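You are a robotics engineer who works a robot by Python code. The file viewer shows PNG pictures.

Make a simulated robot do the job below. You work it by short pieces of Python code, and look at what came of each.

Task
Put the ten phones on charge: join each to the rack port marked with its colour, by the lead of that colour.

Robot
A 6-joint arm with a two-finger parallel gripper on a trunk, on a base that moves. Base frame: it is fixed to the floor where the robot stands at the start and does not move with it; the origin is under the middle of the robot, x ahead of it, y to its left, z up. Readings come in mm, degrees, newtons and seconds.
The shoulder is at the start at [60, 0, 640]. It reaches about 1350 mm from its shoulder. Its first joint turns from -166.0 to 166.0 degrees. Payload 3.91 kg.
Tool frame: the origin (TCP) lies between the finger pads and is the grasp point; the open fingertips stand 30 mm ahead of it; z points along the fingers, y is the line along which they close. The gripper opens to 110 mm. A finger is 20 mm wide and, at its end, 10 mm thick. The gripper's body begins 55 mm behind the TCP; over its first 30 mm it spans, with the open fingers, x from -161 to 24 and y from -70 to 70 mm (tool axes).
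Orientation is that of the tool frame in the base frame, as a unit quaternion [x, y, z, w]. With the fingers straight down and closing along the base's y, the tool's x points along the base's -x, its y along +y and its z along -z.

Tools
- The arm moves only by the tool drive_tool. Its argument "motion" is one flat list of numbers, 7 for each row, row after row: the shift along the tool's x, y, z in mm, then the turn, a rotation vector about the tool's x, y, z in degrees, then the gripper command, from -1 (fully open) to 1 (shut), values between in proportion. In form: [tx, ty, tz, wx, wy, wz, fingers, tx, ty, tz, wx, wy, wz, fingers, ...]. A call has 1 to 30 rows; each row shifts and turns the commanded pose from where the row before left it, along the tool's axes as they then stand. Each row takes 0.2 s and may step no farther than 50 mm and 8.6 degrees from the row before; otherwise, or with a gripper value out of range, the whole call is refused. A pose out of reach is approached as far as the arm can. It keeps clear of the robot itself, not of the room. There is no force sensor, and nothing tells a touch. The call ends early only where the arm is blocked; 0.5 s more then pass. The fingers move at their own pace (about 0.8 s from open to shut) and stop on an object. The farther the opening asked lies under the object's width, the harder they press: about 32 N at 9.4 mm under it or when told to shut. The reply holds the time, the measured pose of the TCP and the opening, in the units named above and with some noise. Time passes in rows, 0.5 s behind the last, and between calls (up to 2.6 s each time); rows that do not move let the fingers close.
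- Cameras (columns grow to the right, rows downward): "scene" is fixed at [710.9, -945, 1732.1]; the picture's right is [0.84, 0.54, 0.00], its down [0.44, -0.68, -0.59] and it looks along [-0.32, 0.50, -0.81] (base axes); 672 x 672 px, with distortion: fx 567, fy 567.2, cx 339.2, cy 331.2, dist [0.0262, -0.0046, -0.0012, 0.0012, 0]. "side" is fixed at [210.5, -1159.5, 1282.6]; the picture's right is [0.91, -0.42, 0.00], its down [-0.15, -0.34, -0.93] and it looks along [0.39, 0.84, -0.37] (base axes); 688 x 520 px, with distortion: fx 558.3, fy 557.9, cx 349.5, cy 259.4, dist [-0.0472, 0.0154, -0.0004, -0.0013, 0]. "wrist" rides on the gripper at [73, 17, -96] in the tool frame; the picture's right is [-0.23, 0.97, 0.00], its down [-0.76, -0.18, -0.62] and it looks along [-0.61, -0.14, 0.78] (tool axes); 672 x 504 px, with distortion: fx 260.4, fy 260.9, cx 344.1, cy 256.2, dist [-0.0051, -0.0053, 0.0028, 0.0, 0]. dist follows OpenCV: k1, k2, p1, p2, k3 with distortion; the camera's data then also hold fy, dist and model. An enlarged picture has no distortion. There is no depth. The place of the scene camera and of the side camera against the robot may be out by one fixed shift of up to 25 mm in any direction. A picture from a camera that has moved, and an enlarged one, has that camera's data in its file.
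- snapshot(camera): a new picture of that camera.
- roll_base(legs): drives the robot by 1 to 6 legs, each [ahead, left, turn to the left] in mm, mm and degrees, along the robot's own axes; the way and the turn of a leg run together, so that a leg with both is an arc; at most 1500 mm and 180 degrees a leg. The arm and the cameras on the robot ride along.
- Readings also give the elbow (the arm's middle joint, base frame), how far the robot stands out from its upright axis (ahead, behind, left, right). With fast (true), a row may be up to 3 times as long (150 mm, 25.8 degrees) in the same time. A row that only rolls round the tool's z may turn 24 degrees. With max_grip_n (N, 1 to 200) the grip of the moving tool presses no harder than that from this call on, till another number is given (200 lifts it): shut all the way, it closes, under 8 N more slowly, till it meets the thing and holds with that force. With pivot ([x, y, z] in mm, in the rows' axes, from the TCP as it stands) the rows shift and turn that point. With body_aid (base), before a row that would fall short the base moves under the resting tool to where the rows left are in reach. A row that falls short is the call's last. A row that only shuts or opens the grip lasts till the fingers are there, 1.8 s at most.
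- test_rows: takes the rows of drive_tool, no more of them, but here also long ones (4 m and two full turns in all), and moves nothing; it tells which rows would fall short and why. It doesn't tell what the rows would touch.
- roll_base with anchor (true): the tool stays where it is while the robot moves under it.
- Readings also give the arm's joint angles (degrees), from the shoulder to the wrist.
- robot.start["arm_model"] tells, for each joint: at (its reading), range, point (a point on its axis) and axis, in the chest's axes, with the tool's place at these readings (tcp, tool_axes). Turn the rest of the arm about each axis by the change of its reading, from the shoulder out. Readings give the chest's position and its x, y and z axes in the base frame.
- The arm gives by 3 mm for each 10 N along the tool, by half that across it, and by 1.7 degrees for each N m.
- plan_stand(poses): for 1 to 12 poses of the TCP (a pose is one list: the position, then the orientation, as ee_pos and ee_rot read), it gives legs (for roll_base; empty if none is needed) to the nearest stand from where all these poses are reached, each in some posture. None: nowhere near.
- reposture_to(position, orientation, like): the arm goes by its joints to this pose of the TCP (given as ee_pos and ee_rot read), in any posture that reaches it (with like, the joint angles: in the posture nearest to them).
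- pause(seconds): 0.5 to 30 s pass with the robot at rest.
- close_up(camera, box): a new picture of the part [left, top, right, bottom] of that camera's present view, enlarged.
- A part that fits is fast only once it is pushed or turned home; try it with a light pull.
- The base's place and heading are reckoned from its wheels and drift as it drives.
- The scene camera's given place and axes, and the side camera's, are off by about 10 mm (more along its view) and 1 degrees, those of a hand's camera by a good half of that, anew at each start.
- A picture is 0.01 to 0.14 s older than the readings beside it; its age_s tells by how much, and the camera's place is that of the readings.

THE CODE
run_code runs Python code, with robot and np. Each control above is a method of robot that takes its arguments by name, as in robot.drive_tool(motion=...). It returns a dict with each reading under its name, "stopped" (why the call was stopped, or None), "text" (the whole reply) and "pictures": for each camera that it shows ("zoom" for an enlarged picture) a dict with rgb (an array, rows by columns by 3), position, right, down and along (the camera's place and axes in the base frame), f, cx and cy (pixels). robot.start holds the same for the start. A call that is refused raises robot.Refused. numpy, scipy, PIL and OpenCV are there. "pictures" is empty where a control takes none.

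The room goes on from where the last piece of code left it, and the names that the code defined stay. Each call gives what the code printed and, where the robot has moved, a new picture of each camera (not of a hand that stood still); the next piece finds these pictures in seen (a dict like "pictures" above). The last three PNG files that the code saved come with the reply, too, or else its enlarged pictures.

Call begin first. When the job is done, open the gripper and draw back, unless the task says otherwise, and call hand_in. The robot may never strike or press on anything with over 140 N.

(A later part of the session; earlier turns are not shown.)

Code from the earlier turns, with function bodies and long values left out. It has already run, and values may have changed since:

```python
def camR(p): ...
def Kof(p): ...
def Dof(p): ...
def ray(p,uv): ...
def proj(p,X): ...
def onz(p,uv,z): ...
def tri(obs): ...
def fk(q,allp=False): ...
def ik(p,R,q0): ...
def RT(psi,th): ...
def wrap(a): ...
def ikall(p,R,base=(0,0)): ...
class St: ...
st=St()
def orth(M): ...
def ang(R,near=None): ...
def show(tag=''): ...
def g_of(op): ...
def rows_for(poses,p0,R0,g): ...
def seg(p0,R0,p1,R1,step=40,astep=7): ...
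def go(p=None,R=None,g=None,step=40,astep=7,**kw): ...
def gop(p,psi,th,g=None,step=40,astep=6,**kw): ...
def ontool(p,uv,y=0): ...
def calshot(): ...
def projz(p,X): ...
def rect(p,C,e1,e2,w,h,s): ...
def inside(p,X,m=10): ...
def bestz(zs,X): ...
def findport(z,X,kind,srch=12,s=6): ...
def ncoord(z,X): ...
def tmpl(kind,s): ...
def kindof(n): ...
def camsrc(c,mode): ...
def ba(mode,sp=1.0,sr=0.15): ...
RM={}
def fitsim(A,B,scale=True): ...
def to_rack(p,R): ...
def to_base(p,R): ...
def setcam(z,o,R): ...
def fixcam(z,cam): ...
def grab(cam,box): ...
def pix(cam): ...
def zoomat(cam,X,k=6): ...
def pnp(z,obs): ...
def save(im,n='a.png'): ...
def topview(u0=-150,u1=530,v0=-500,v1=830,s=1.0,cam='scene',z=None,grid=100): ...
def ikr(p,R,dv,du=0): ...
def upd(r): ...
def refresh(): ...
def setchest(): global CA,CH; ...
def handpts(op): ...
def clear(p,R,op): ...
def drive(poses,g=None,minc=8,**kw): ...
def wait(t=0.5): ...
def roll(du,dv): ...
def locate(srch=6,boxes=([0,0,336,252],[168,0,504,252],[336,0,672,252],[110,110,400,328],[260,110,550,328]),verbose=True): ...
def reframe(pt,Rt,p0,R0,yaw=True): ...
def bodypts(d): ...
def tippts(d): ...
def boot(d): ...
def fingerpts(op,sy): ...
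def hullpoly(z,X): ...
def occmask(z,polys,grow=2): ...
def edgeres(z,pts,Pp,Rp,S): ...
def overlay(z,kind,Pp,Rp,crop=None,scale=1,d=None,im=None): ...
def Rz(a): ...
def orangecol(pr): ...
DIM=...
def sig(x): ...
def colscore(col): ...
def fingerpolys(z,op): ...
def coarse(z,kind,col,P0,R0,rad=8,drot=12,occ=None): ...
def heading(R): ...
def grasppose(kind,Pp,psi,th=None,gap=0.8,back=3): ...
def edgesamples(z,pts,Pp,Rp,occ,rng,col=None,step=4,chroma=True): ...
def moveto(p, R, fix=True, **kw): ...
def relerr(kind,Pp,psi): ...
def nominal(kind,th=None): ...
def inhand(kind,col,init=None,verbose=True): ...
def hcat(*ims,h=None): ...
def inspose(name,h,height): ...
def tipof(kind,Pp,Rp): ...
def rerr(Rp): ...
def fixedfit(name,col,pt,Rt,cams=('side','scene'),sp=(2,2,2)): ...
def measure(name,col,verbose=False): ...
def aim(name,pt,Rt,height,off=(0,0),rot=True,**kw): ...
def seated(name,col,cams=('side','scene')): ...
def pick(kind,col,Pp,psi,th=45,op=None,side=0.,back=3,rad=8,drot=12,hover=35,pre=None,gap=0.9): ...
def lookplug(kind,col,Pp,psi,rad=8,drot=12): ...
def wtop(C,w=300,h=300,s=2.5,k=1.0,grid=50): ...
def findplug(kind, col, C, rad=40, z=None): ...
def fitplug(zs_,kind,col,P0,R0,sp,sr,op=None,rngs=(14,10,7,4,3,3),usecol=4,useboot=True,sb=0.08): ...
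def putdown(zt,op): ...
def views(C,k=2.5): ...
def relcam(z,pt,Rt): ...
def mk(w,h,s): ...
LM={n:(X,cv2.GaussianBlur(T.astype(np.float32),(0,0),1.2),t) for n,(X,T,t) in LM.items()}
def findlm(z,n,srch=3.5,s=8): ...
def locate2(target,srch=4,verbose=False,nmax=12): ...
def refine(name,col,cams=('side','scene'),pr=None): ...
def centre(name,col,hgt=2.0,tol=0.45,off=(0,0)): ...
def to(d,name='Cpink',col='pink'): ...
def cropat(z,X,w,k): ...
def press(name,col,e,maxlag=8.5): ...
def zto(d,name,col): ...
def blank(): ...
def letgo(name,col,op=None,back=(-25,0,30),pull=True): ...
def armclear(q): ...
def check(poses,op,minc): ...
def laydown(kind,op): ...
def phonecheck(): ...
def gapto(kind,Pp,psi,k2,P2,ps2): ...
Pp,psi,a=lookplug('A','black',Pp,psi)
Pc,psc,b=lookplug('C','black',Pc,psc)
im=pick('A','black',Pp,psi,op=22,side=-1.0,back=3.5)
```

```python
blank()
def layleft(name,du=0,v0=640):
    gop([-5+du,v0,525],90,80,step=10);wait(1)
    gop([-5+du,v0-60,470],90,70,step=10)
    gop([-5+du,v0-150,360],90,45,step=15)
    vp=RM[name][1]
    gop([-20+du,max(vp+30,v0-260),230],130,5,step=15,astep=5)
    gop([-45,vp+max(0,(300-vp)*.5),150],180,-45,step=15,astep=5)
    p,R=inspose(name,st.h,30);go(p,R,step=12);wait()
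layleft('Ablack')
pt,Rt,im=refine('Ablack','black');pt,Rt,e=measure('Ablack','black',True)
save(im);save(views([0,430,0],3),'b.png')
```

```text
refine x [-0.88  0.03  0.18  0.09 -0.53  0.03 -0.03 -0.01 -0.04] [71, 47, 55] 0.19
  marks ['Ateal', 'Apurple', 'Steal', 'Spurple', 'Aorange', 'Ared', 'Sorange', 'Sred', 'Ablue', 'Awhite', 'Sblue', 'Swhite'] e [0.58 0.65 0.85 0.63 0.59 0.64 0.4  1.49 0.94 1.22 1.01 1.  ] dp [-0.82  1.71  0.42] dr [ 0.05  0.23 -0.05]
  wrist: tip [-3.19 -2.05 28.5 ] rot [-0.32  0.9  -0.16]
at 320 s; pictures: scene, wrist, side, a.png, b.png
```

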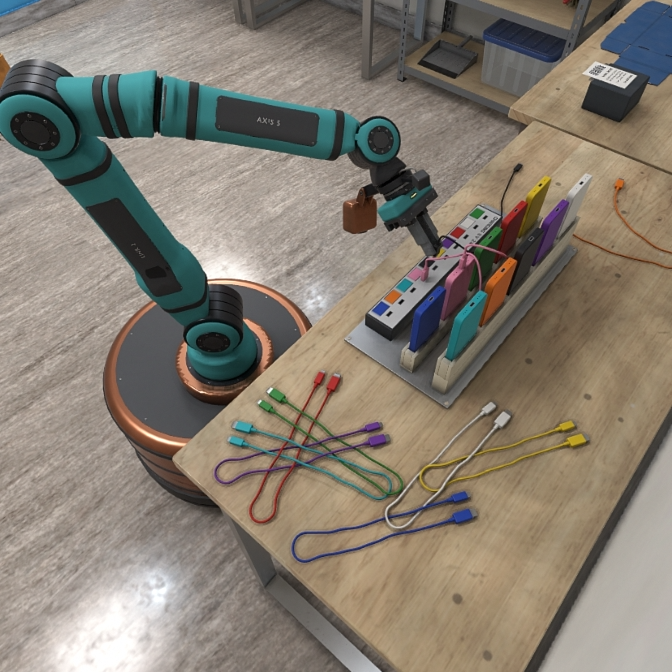

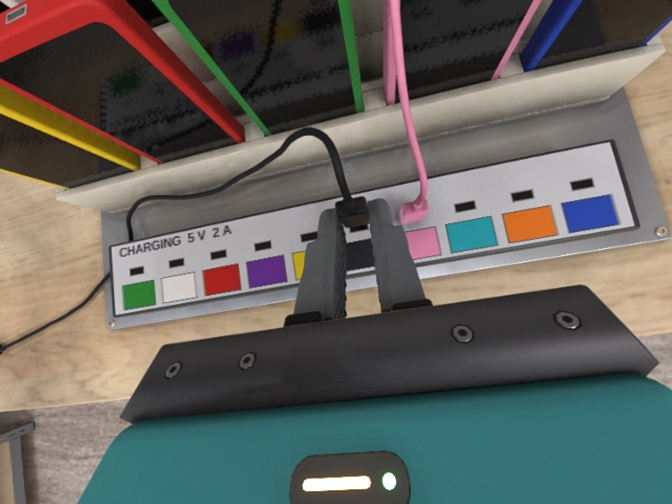

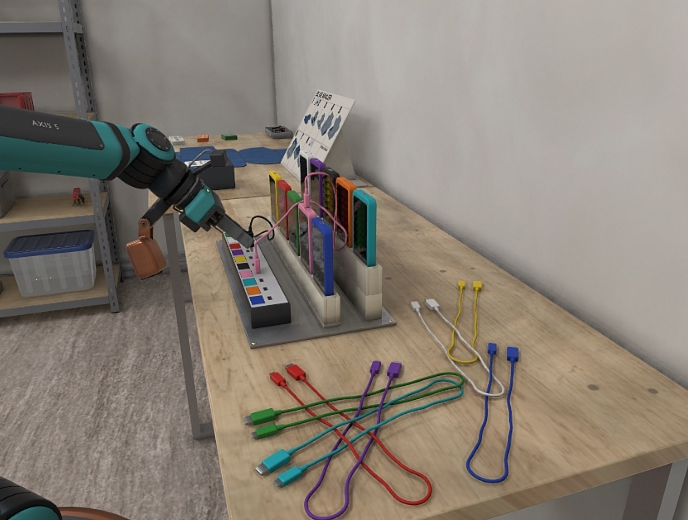

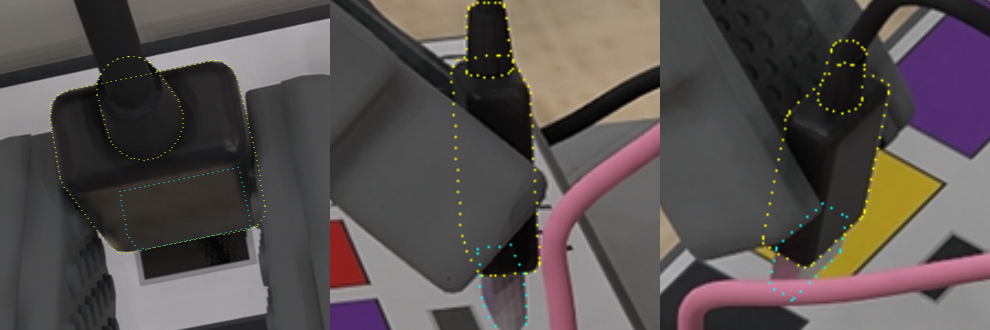

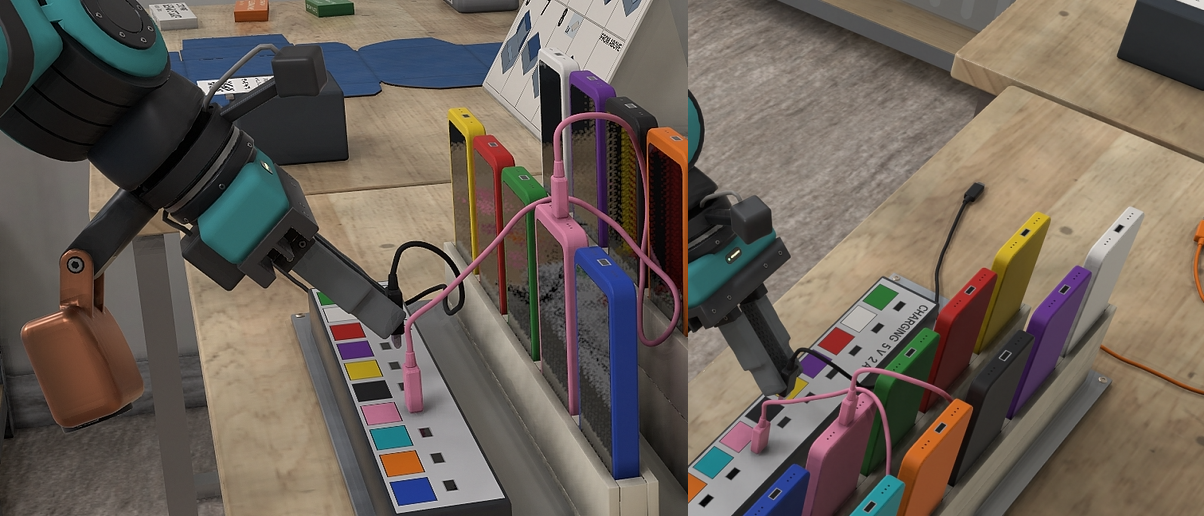

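```python
blank()
def insert(name,col,**kw):
    pt,Rt,e=measure(name,col)
    aim(name,pt,Rt,8,step=8,minc=0);wait();pt,Rt,e=measure(name,col)
    aim(name,pt,Rt,3.5,rot=np.abs(rerr(Rt@st.h[1])).max()>0.6,step=5,minc=0);wait()
    e=centre(name,col);press(name,col,e)
    return letgo(name,col,**kw)
im=insert('Ablack','black');save(im)
def overleft(u=-20,v=580):
    gop([-70,st.cp[1]+30,200],180,-30);gop([u,v-20,130],100,0);wait()
overleft(-45,590)
Pp,psi=findplug('C','black',[-45,590],40);save(wtop([-10,560],340,220,2),'b.png')
```

```text
wrist: tip [-3.19 -2.05 28.5 ] rot [-0.32  0.9  -0.16]
  wrist: tip [0.68 0.84 8.62] rot [ 0.29  0.49 -0.18]
  wrist: tip [-1.3  -0.22  3.15] rot [ 0.29  0.58 -0.18]
  wrist: tip [-0.16 -0.28  1.71] rot [ 0.29  0.6  -0.19]
cmd -5.0  wrist: tip [-0.09  0.2  -2.69] rot [ 0.35  0.25 -0.18]
cmd -12.0  wrist: tip [-0.1  -0.03 -8.72] rot [ 0.19 -0.08 -0.06]
cmd -14.0  wrist: tip [-0.1  -0.05 -9.21] rot [ 0.23 -0.26 -0.06]
cmd -16.0  wrist: tip [-0.07 -0.04 -9.28] rot [ 0.24 -0.65 -0.  ]
cmd -7.6  wrist: tip [-0.16 -0.05 -9.19] rot [ 0.11  0.77 -0.09]
seated? Ablack tip [ 0.02 -0.07 -9.2 ] rot [ 0.24 -0.03  0.05] 145 0.19
find C black [-47.  584.  -38.2] 92 0.61
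at 341 s; pictures: scene, wrist, side, a.png, b.png
```

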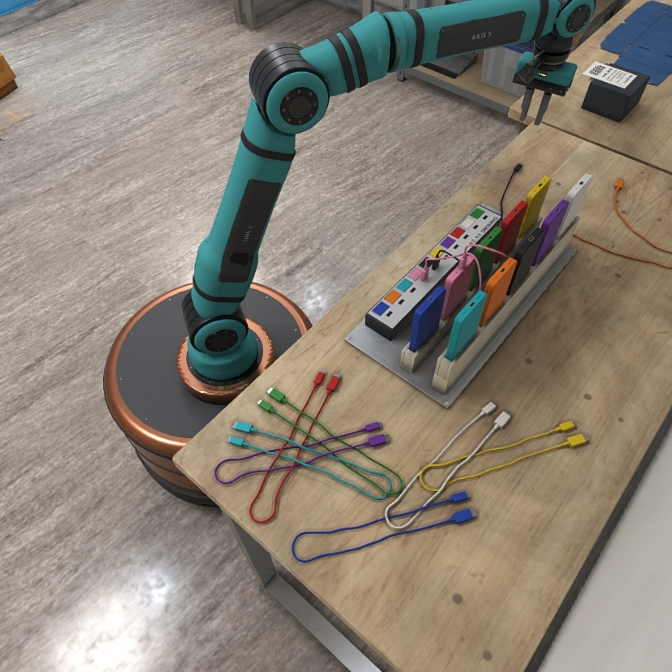

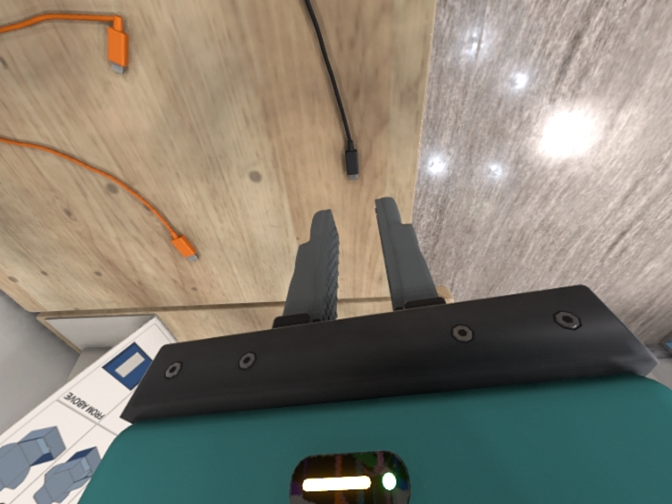

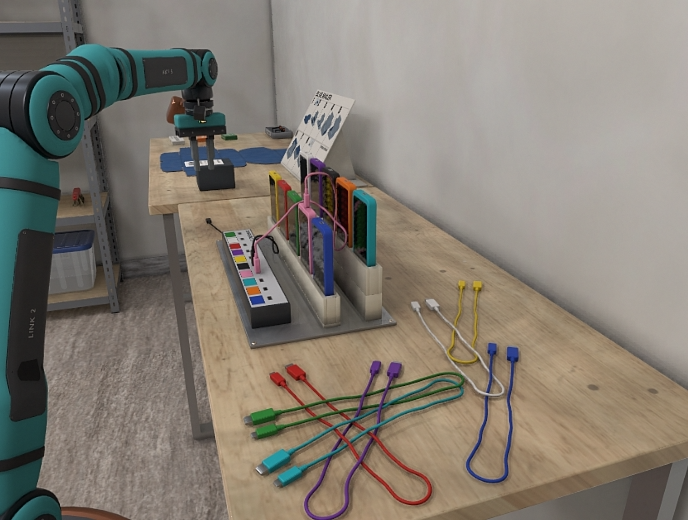

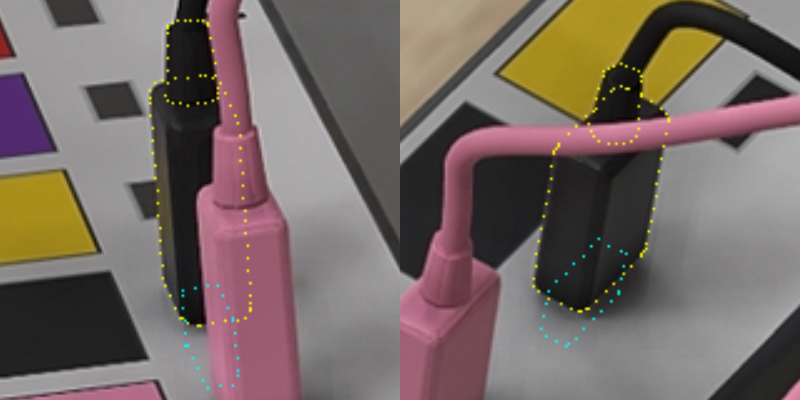

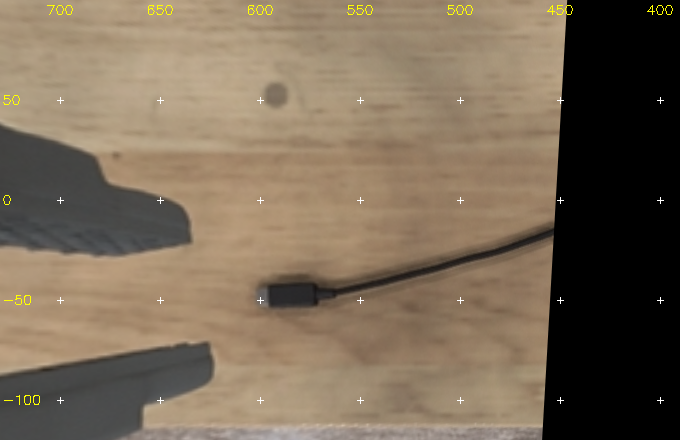

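```python
blank()
im=pick('C','black',Pp,psi,op=22,back=3.5);save(im);st.h0=st.h
def carryC(name,vend):
    va=RM['A'+name[1:]][1]
    gop([st.cp[0],st.cp[1]-55,100],st.psi,45,step=20)
    gop([-20,min(va+260,st.cp[1]-40),270],120,10,step=25,astep=5)
    gop([-20,vend,340],180,-45,step=25,astep=5);wait(1)
carryC('Cblack',215)
save(views([50,180,170],2.4),'b.png')
```

```text
look C black [-48.04 586.83 -37.88] psi 92.7 score 0.48 99 0.25
look C black [-47.11 587.47 -38.35] psi 92.9 score 0.51 92 0.25
look C black [-46.88 585.03 -37.87] psi 92.8 score 0.00 84 0.16
  to go [-0.05 -0.65 -0.28]
  opening 10.9
inhand dp [-0.11  0.02  0.06] dr [ 0.03  0.19 -0.09] 49 0.08 op 10.9
at 358 s; pictures: scene, wrist, side, a.png, b.png
```

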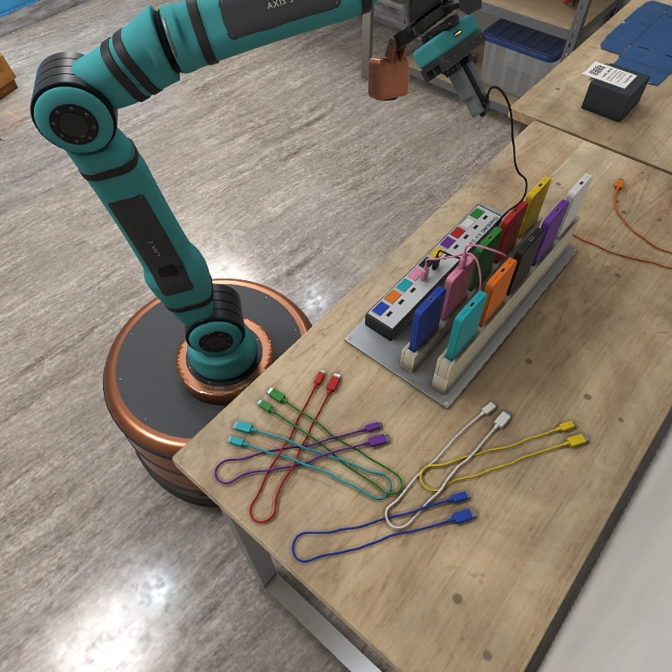

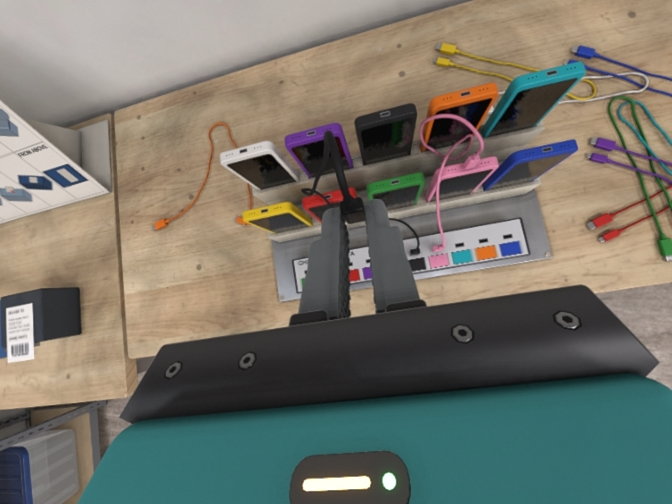

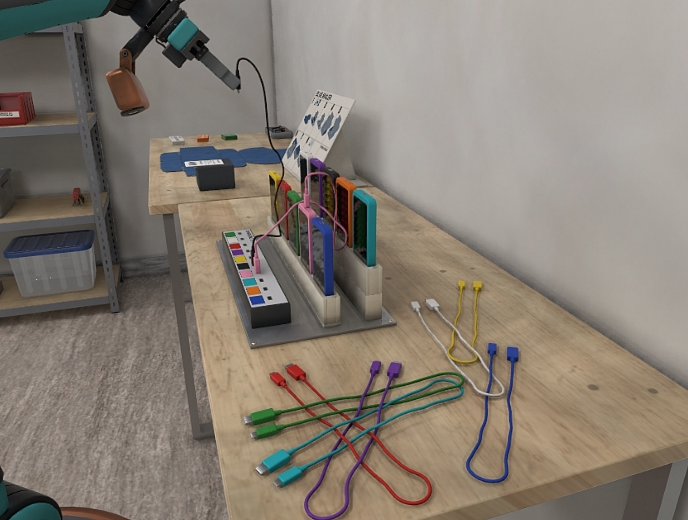

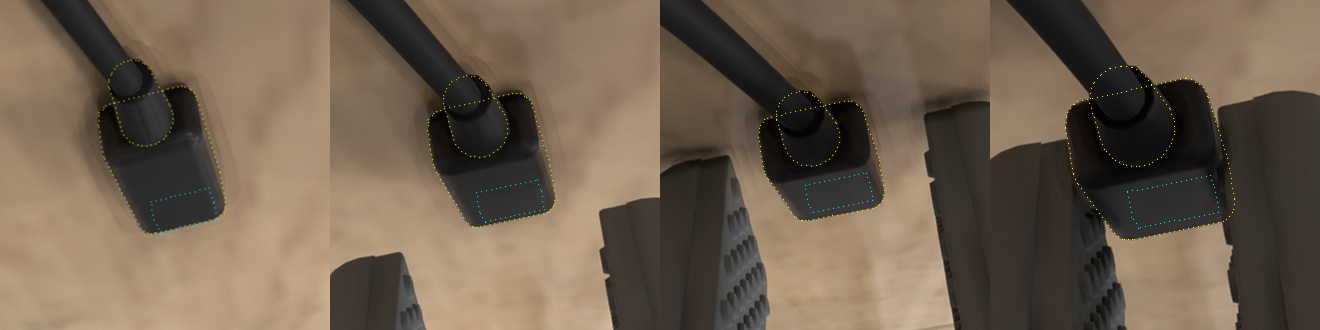

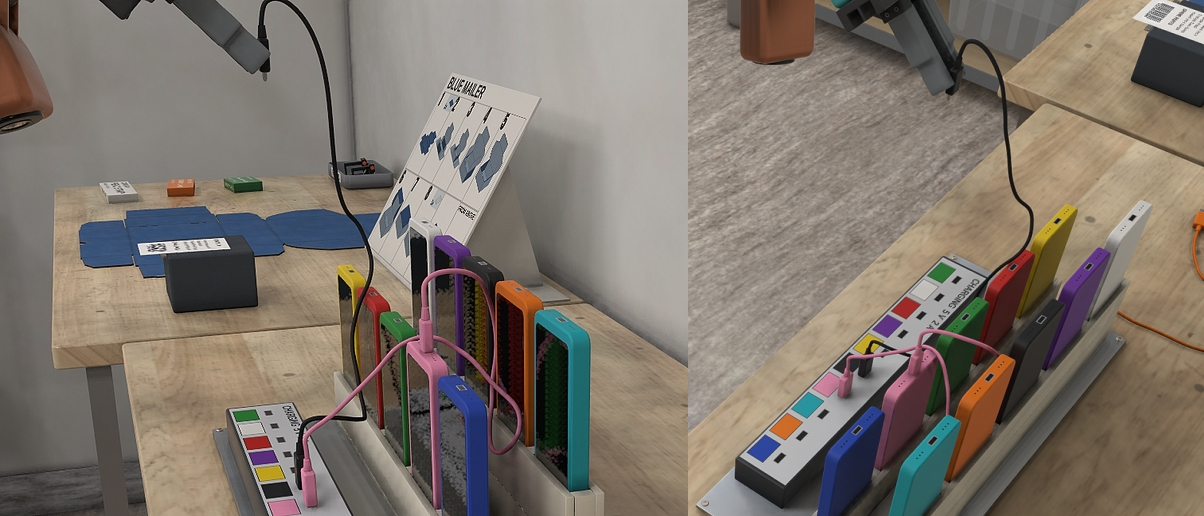

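```python
blank()
gop([20,190,410],180,-45,step=15)
gop([110,200,360],180,-45,step=12);wait(1)
save(views([80,190,150],2.6))
```

```text
at 363 s; pictures: scene, wrist, side, a.png
```

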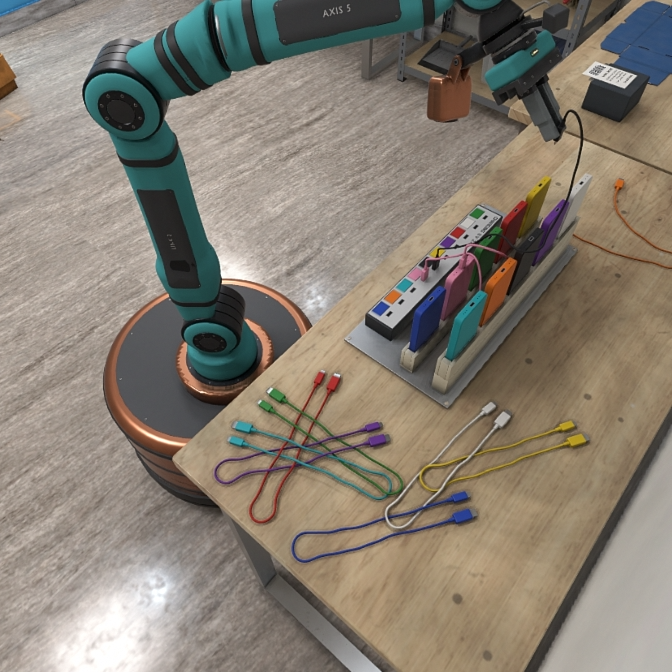

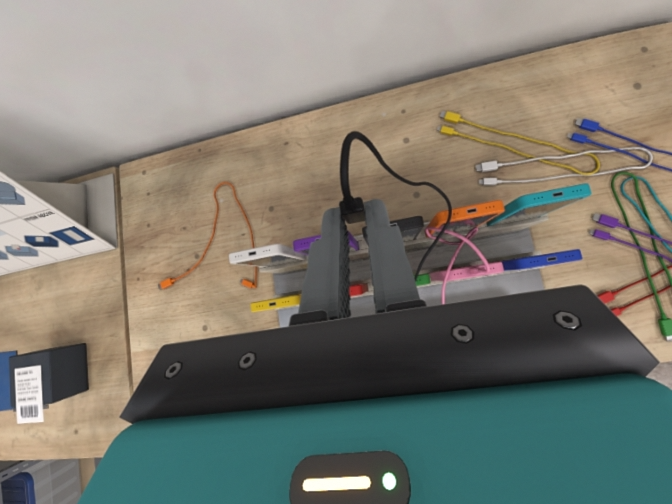

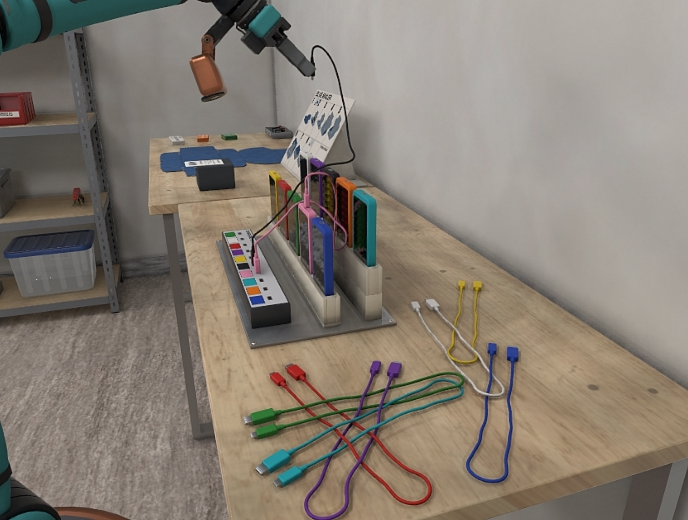

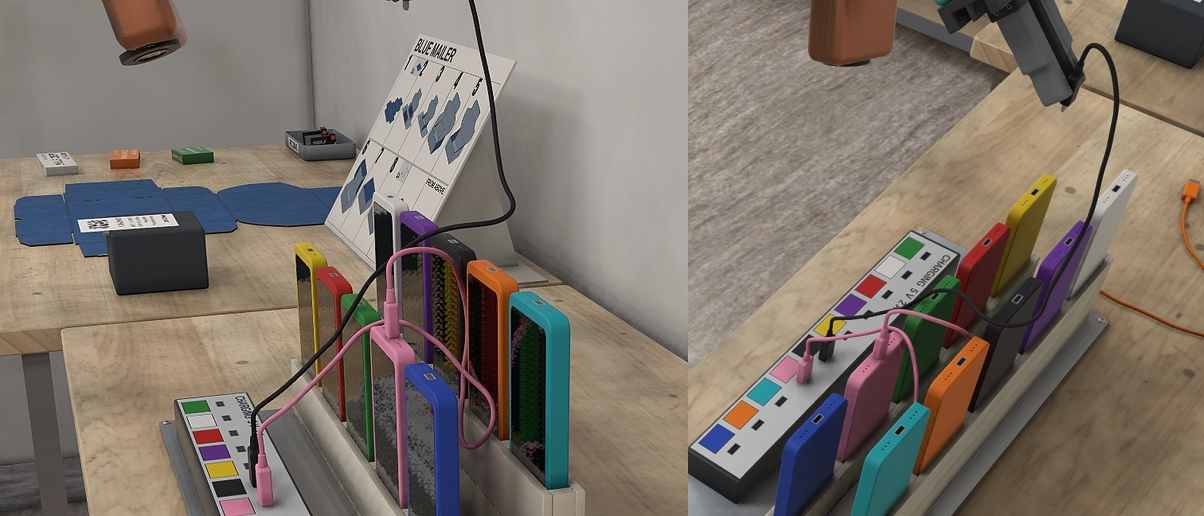

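```python
blank()
gop([130,140,345],180,-45,step=12)
gop([145,140,280],180,-45,step=12);wait(1)
save(views([120,130,130],3))
```

```text
at 367 s; pictures: scene, wrist, side, a.png
```

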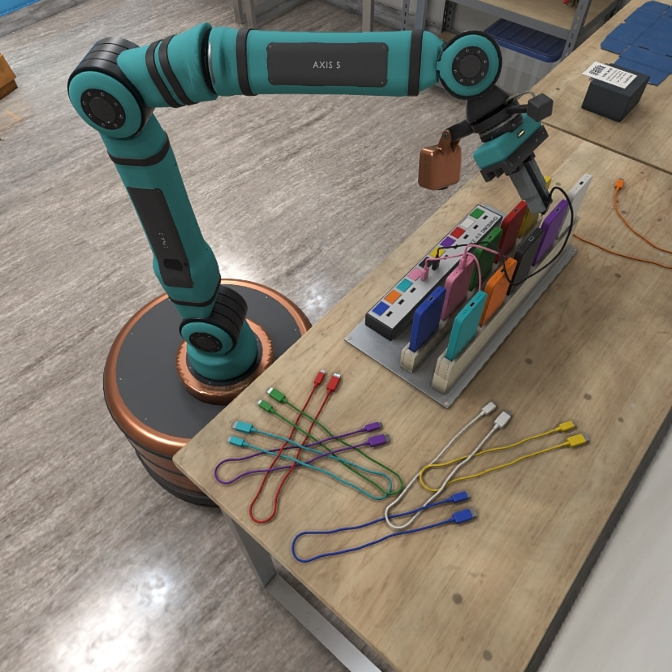

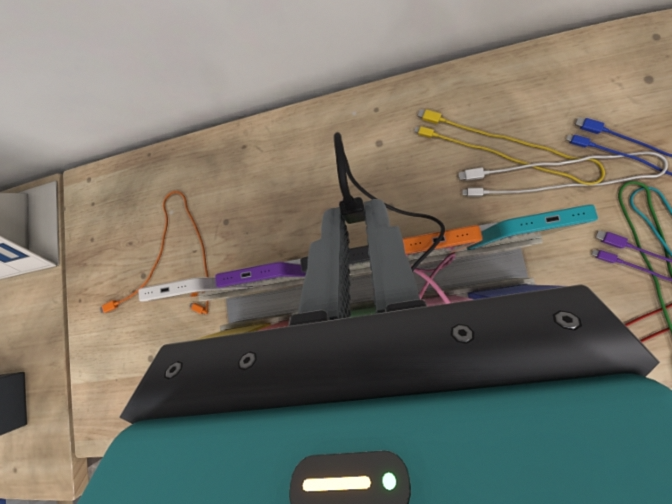

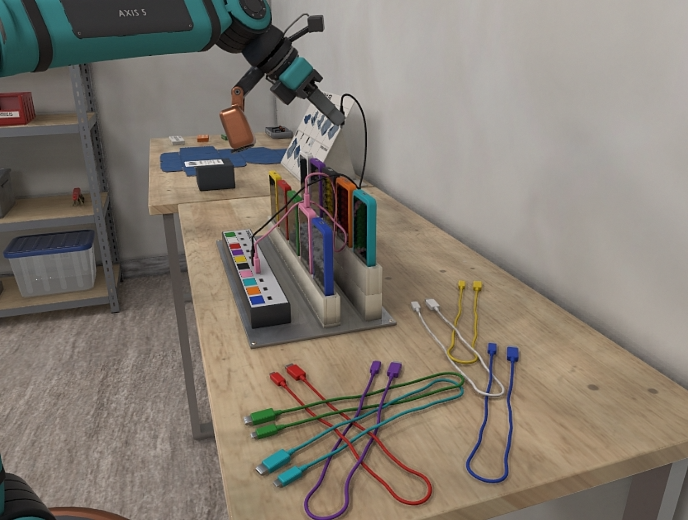

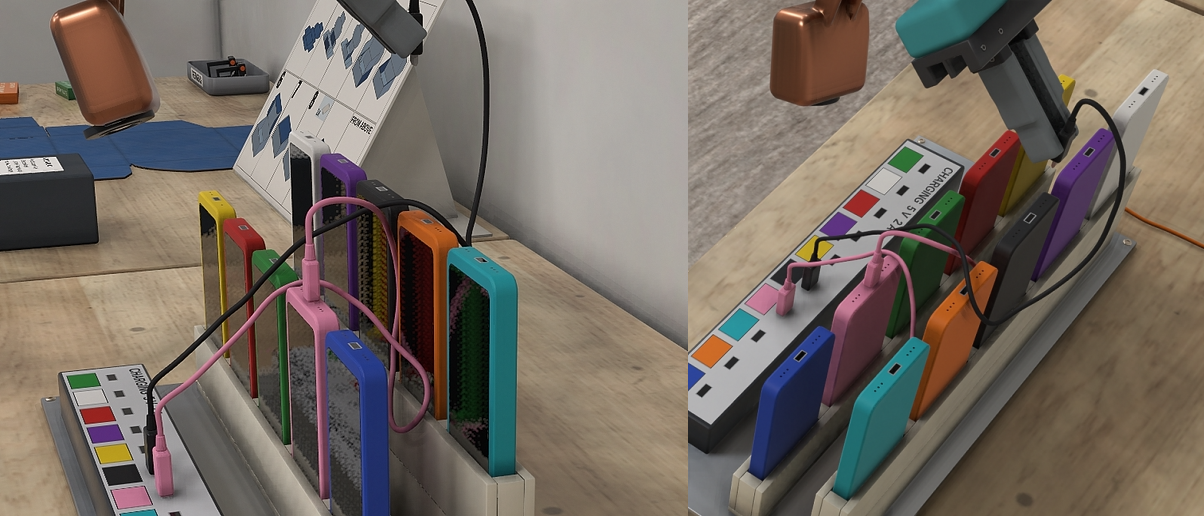

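```python
blank()
gop([135,150,360],180,-45,step=15)
gop([135,215,360],180,-45,step=12)
gop([150,215,280],180,-45,step=10);wait(1)
save(views([120,130,130],4))
```

```text
at 374 s; pictures: scene, wrist, side, a.png
```

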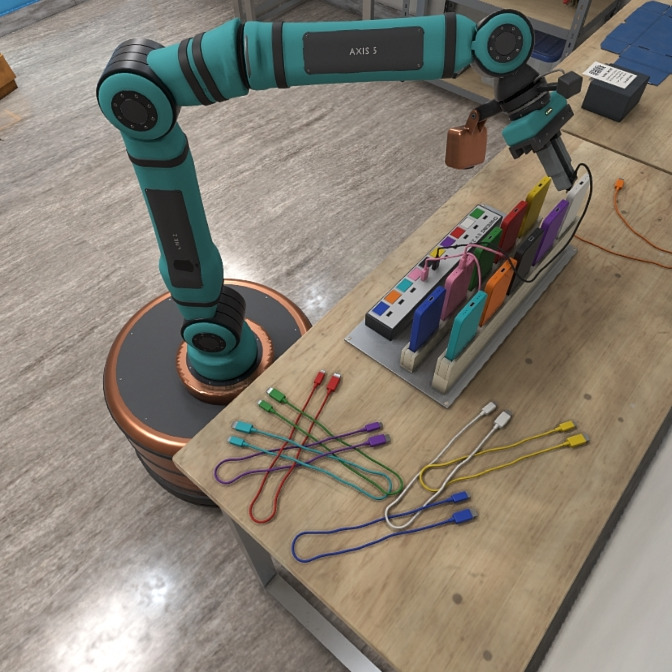

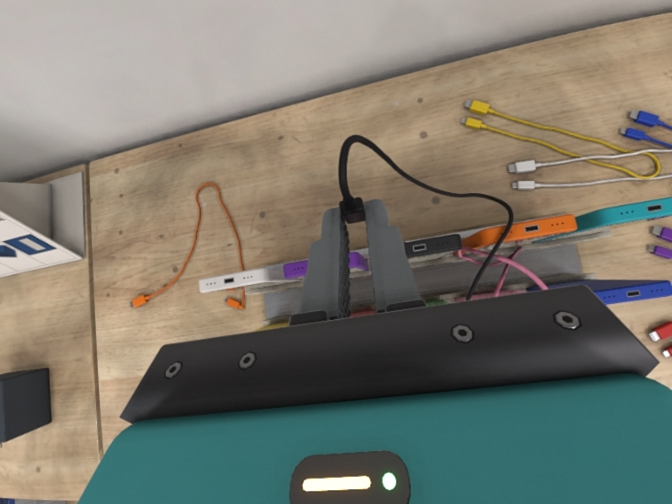

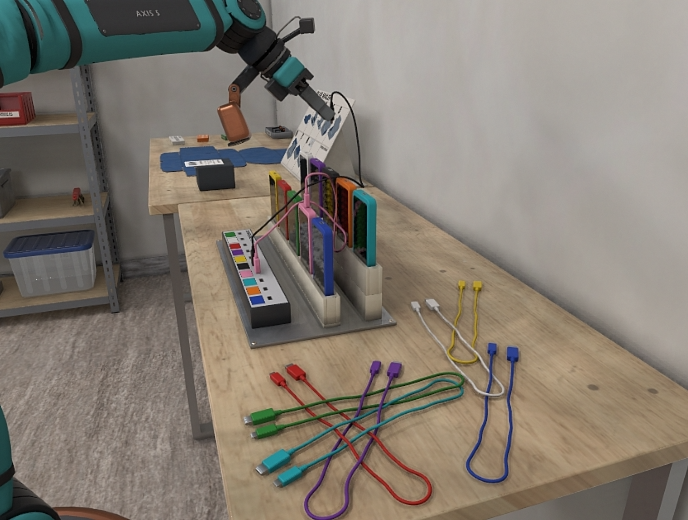

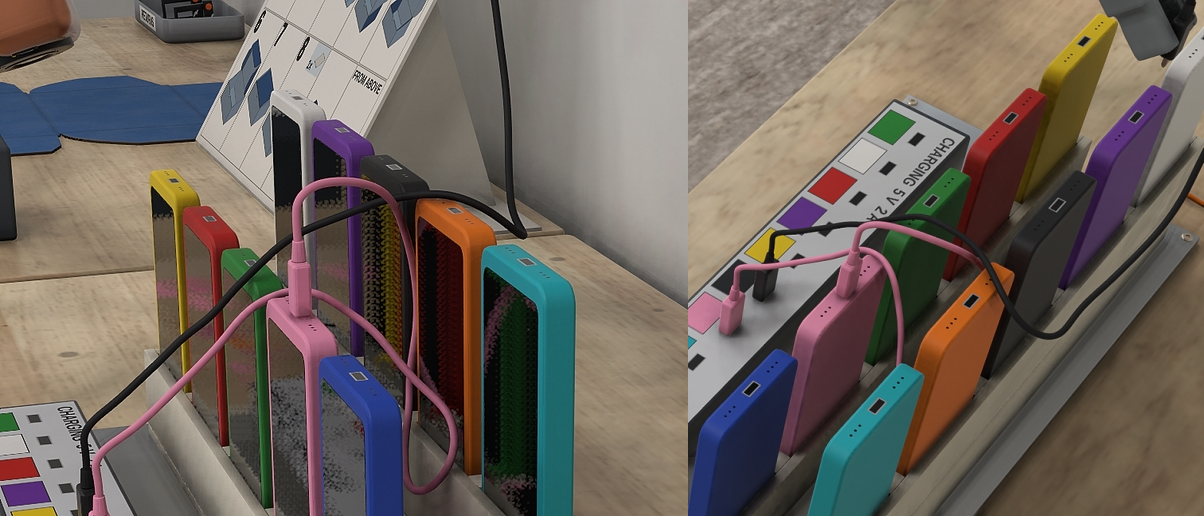

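```python
blank()
gop([160,300,280],180,-45,step=10)
gop([170,300,235],180,-45,step=10);wait(1)
save(views([120,150,130],4))
```

```text
at 379 s; pictures: scene, wrist, side, a.png
```

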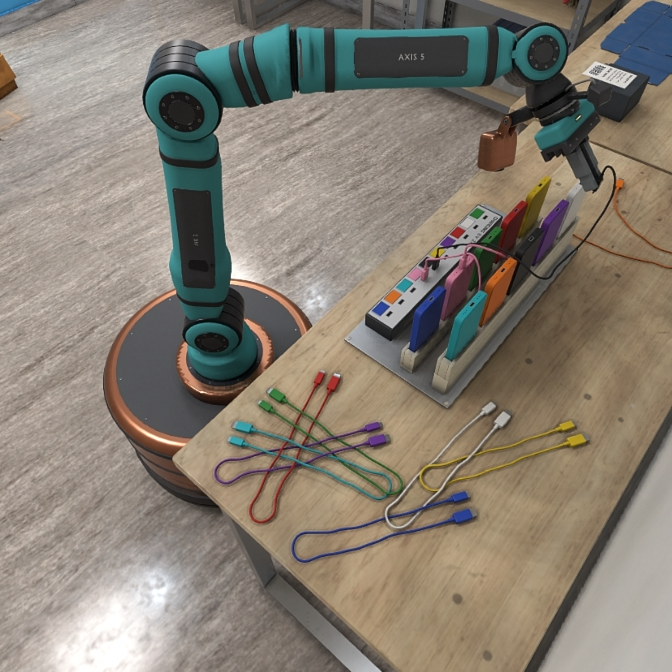

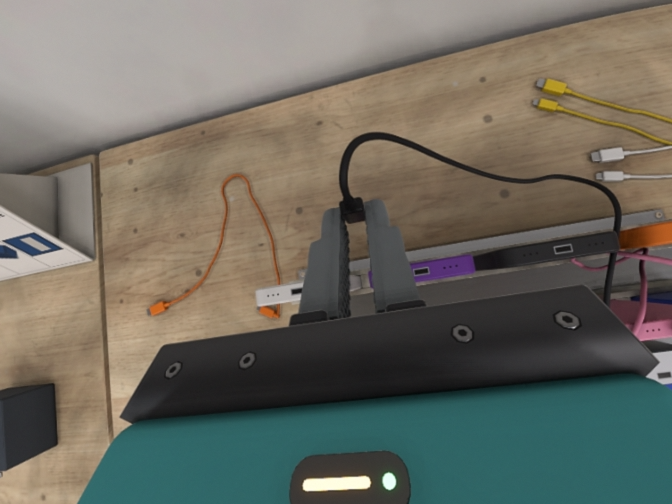

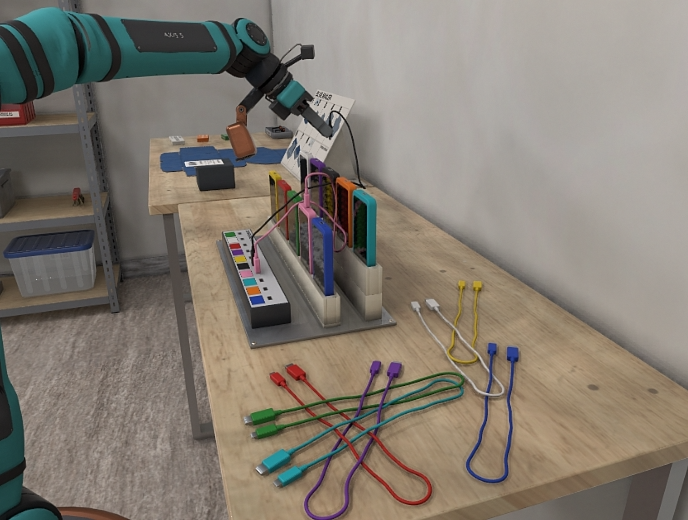

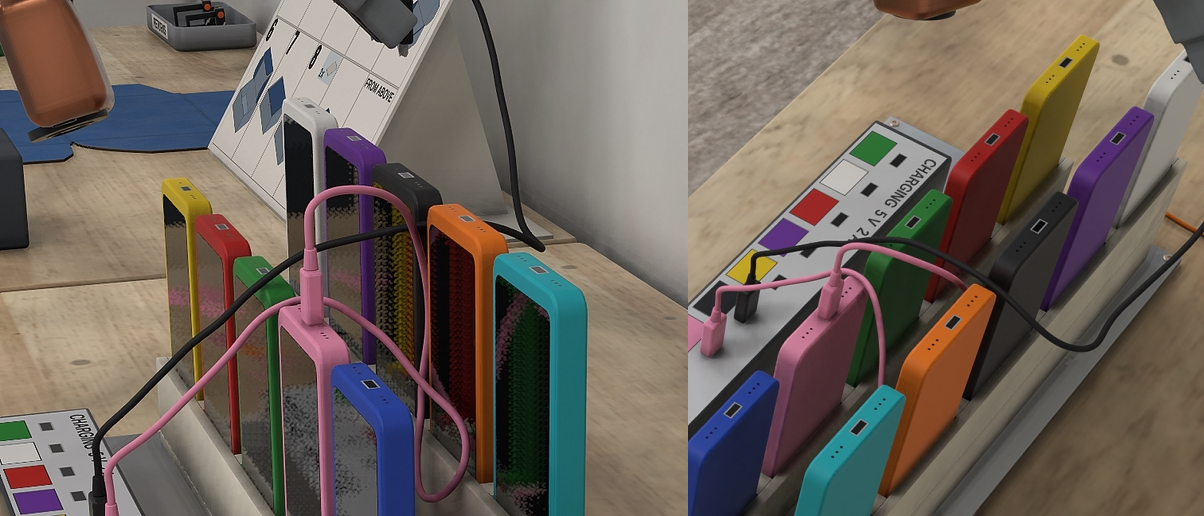

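```python
blank()
p,R=inspose('Cblack',st.h,25);go(p+[5,0,3],R,step=10);go(p,R);wait(1)
pt,Rt,im=refine('Cblack','black');pt,Rt,e=measure('Cblack','black',True)
save(im);save(views([140,150,150],4),'b.png')
```

```text
refine x [-0.24  0.    0.09  0.07 -0.81 -0.08 -0.06 -0.02  0.  ] [50, 45, 56] 0.29
  marks ['Dorange1', 'Dpurple-1', 'Corange', 'Cpurple', 'Dorange-1', 'Dpurple1', 'Dteal1', 'Dwhite-1', 'Cwhite', 'Cblue', 'Dwhite1'] e [0.34 0.25 0.61 0.81 0.3  0.3  0.51 0.36 1.3  0.67 0.41] dp [0.36 1.36 0.46] dr [-0.05 -0.03  0.01]
  wrist: tip [-2.5  -0.62 21.77] rot [0.1  0.77 0.12]
at 383 s; pictures: scene, wrist, side, a.png, b.png
```

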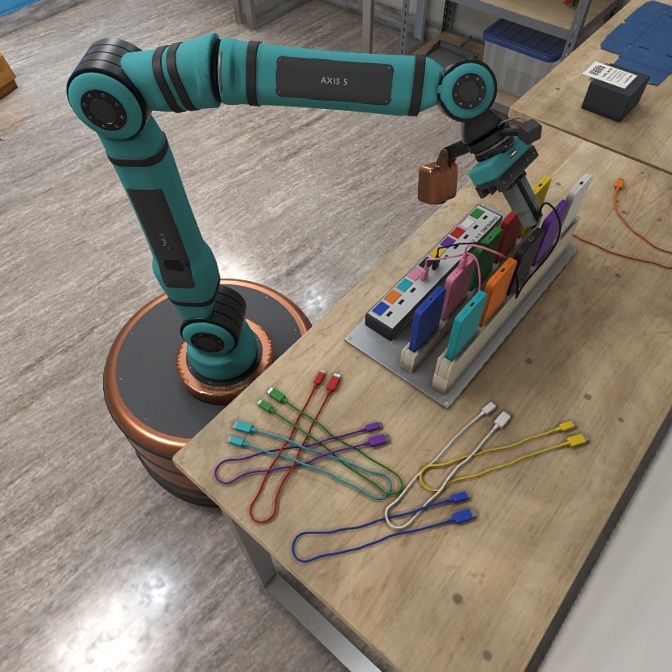

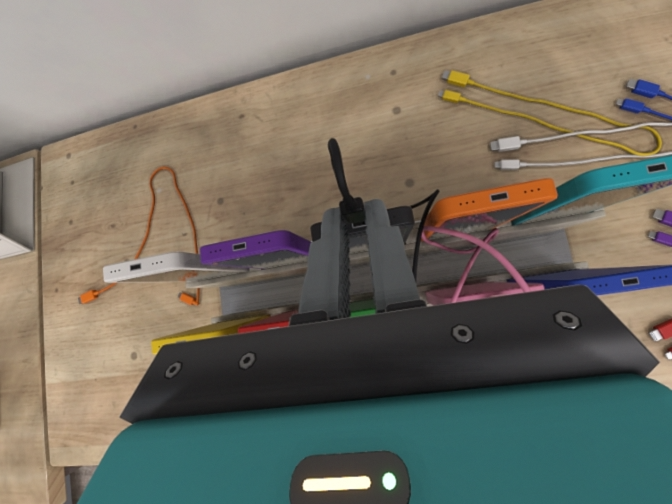

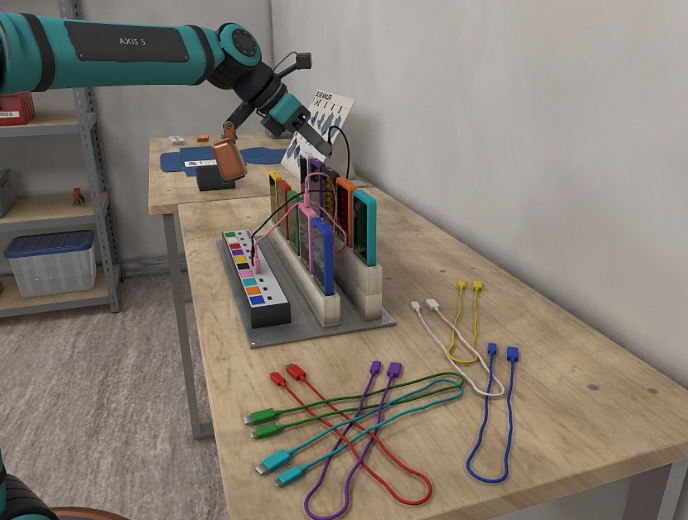

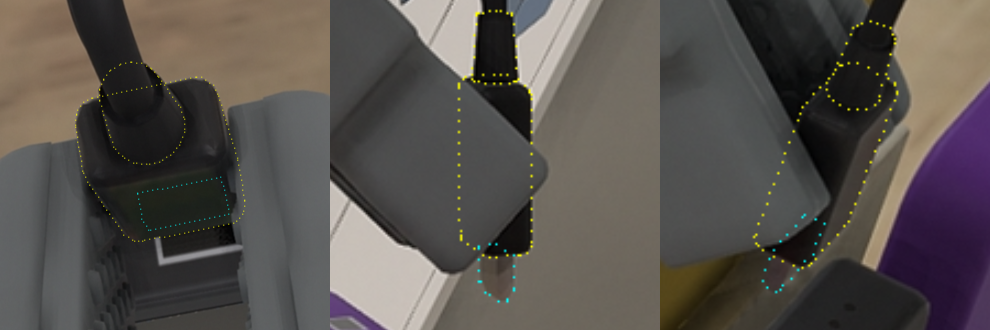

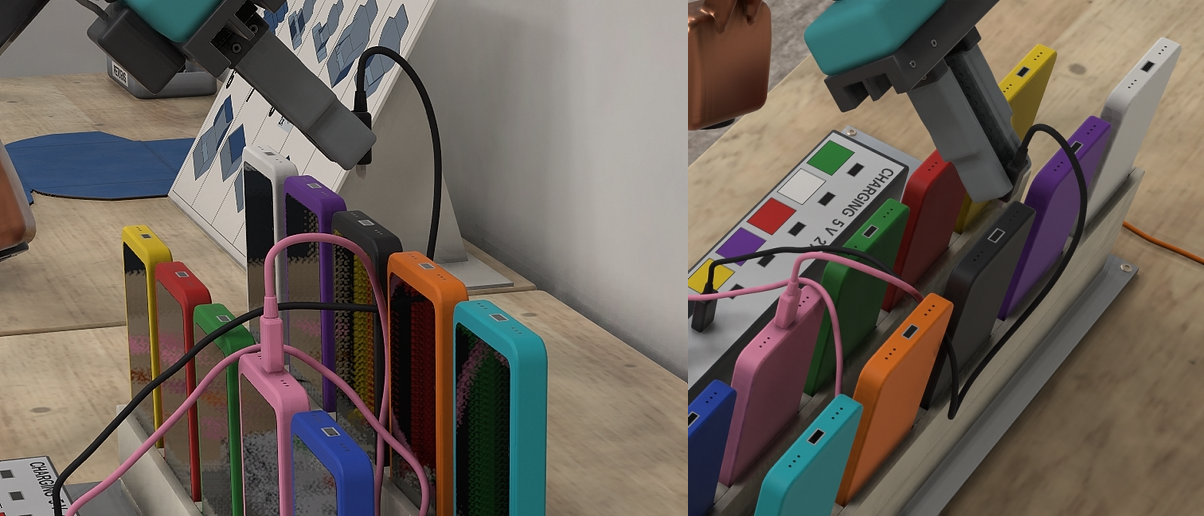

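```python
blank()
im=insert('Cblack','black');save(im)
gop([60,120,320],170,-30);gop([200,-80,300],90,0);gop([350,-30,110],60,10);wait()
Pp,psi=findplug('A','yellow',[387,10],10);Pc,psc=findplug('C','yellow',[363,22],6)
Pp,psi,a=lookplug('A','yellow',Pp,psi);Pc,psc,b=lookplug('C','yellow',Pc,psc);print(gapto('A',Pp,psi,'C',Pc,psc));save(np.hstack([a,b]),'b.png')
p,R=grasppose('A',Pp,psi);q,ok=ik(*to_base(p,R),st.q);print(clear(p,R,22),q,ok,armclear(q))
```

```text
wrist: tip [-2.5  -0.62 21.77] rot [0.1  0.77 0.12]
  wrist: tip [0.49 0.15 7.2 ] rot [-0.01  0.17  0.12]
  wrist: tip [-0.03 -0.35  3.84] rot [-0.01  0.21  0.12]
  wrist: tip [-0.52 -0.82  1.25] rot [-0.    0.21  0.13]
  wrist: tip [-0.    0.84  2.55] rot [-0.01  0.22  0.13]
  wrist: tip [ 0.1  -0.41  2.16] rot [-0.02  0.24  0.12]
cmd -5.0  wrist: tip [-0.11 -0.45 -2.34] rot [ 0.   -0.19  0.17]
cmd -9.5  wrist: tip [-0.6  -0.22 -5.76] rot [ 0.08 -0.32  0.19]
cmd -11.5  wrist: tip [-0.83 -0.19 -6.79] rot [ 0.1  -0.37  0.16]
cmd -13.5  wrist: tip [-0.69 -0.33 -6.86] rot [ 0.24 -0.64  0.26]
cmd -5.2  wrist: tip [-0.26  0.06 -5.88] rot [-0.02  0.32  0.13]
seated? Cblack tip [-0.08  0.35 -7.07] rot [ 0.24 -0.05  0.2 ] 168 0.17
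find A yellow [388.    5.  -37.7] 56 0.70
find C yellow [364.   20.  -38.2] 60 0.72
look A yellow [388.76   6.26 -39.35] psi 57.5 score 0.62 151 0.28
look C yellow [364.13  20.87 -39.75] psi 59.6 score 0.64 127 0.43
22.0510099566596
(np.float64(-1.0575157141394413), 'table', array([ 10., -11.,  30.])) [  7.51  16.03   0.    97.36  50.44  51.88 -86.13] True (np.float64(5.283062753283872), 'back')
at 408 s; pictures: scene, wrist, side, a.png, b.png
```

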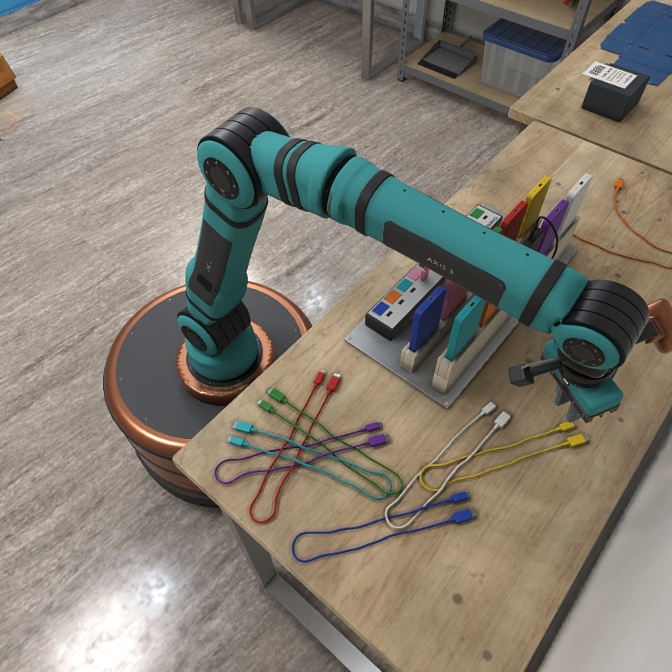

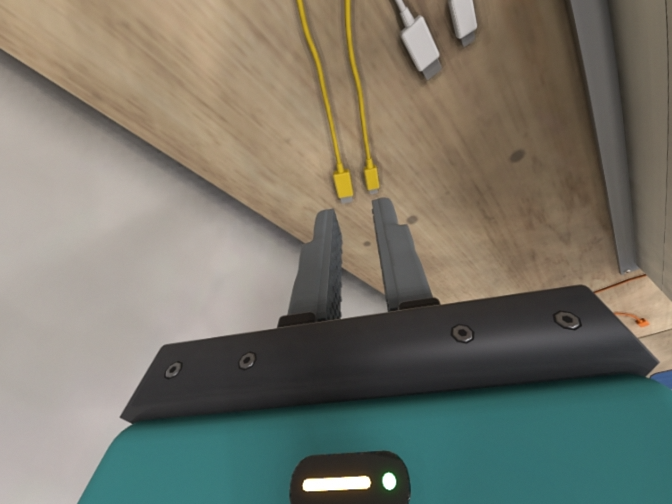

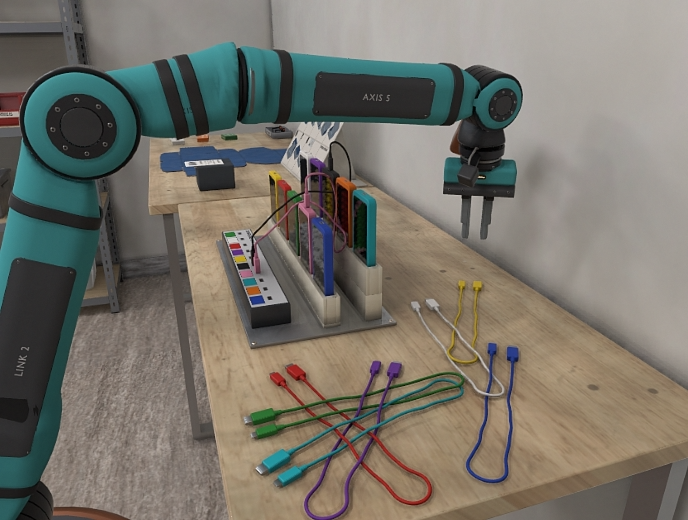

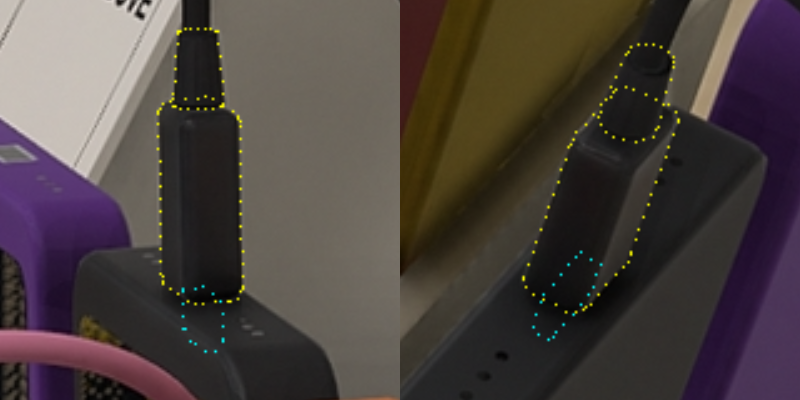

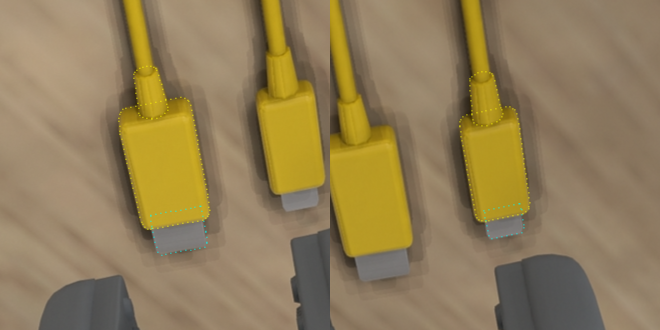

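```python
blank()
gop([370,-50,90],57,35)
im=pick('A','yellow',Pp,psi,op=22,side=-1.0,back=3.5);save(im);st.h0=st.h
gop(st.cp+[-10,-30,90],57,45,step=20)
gop([350,-60,250],57,55,step=20);wait();a=views([280,-130,30],2.5)
gop([340,-70,380],57,65,step=15);wait();b=views([280,-130,30],2.5)
save(np.vstack([a,b]),'b.png')
```

```text
look A yellow [390.82   8.38 -37.68] psi 57.4 score 0.52 120 0.23
look A yellow [389.2    9.75 -38.09] psi 57.4 score 0.39 117 0.28
look A yellow [389.     9.92 -37.9 ] psi 57.4 score 0.00 107 0.21
  to go [ 0.75  0.41 -0.88]
  opening 15.0
inhand dp [0.51 0.07 0.37] dr [-1.03 -0.07  0.29] 75 0.17 op 15.0
at 427 s; pictures: scene, wrist, side, a.png, b.png
```

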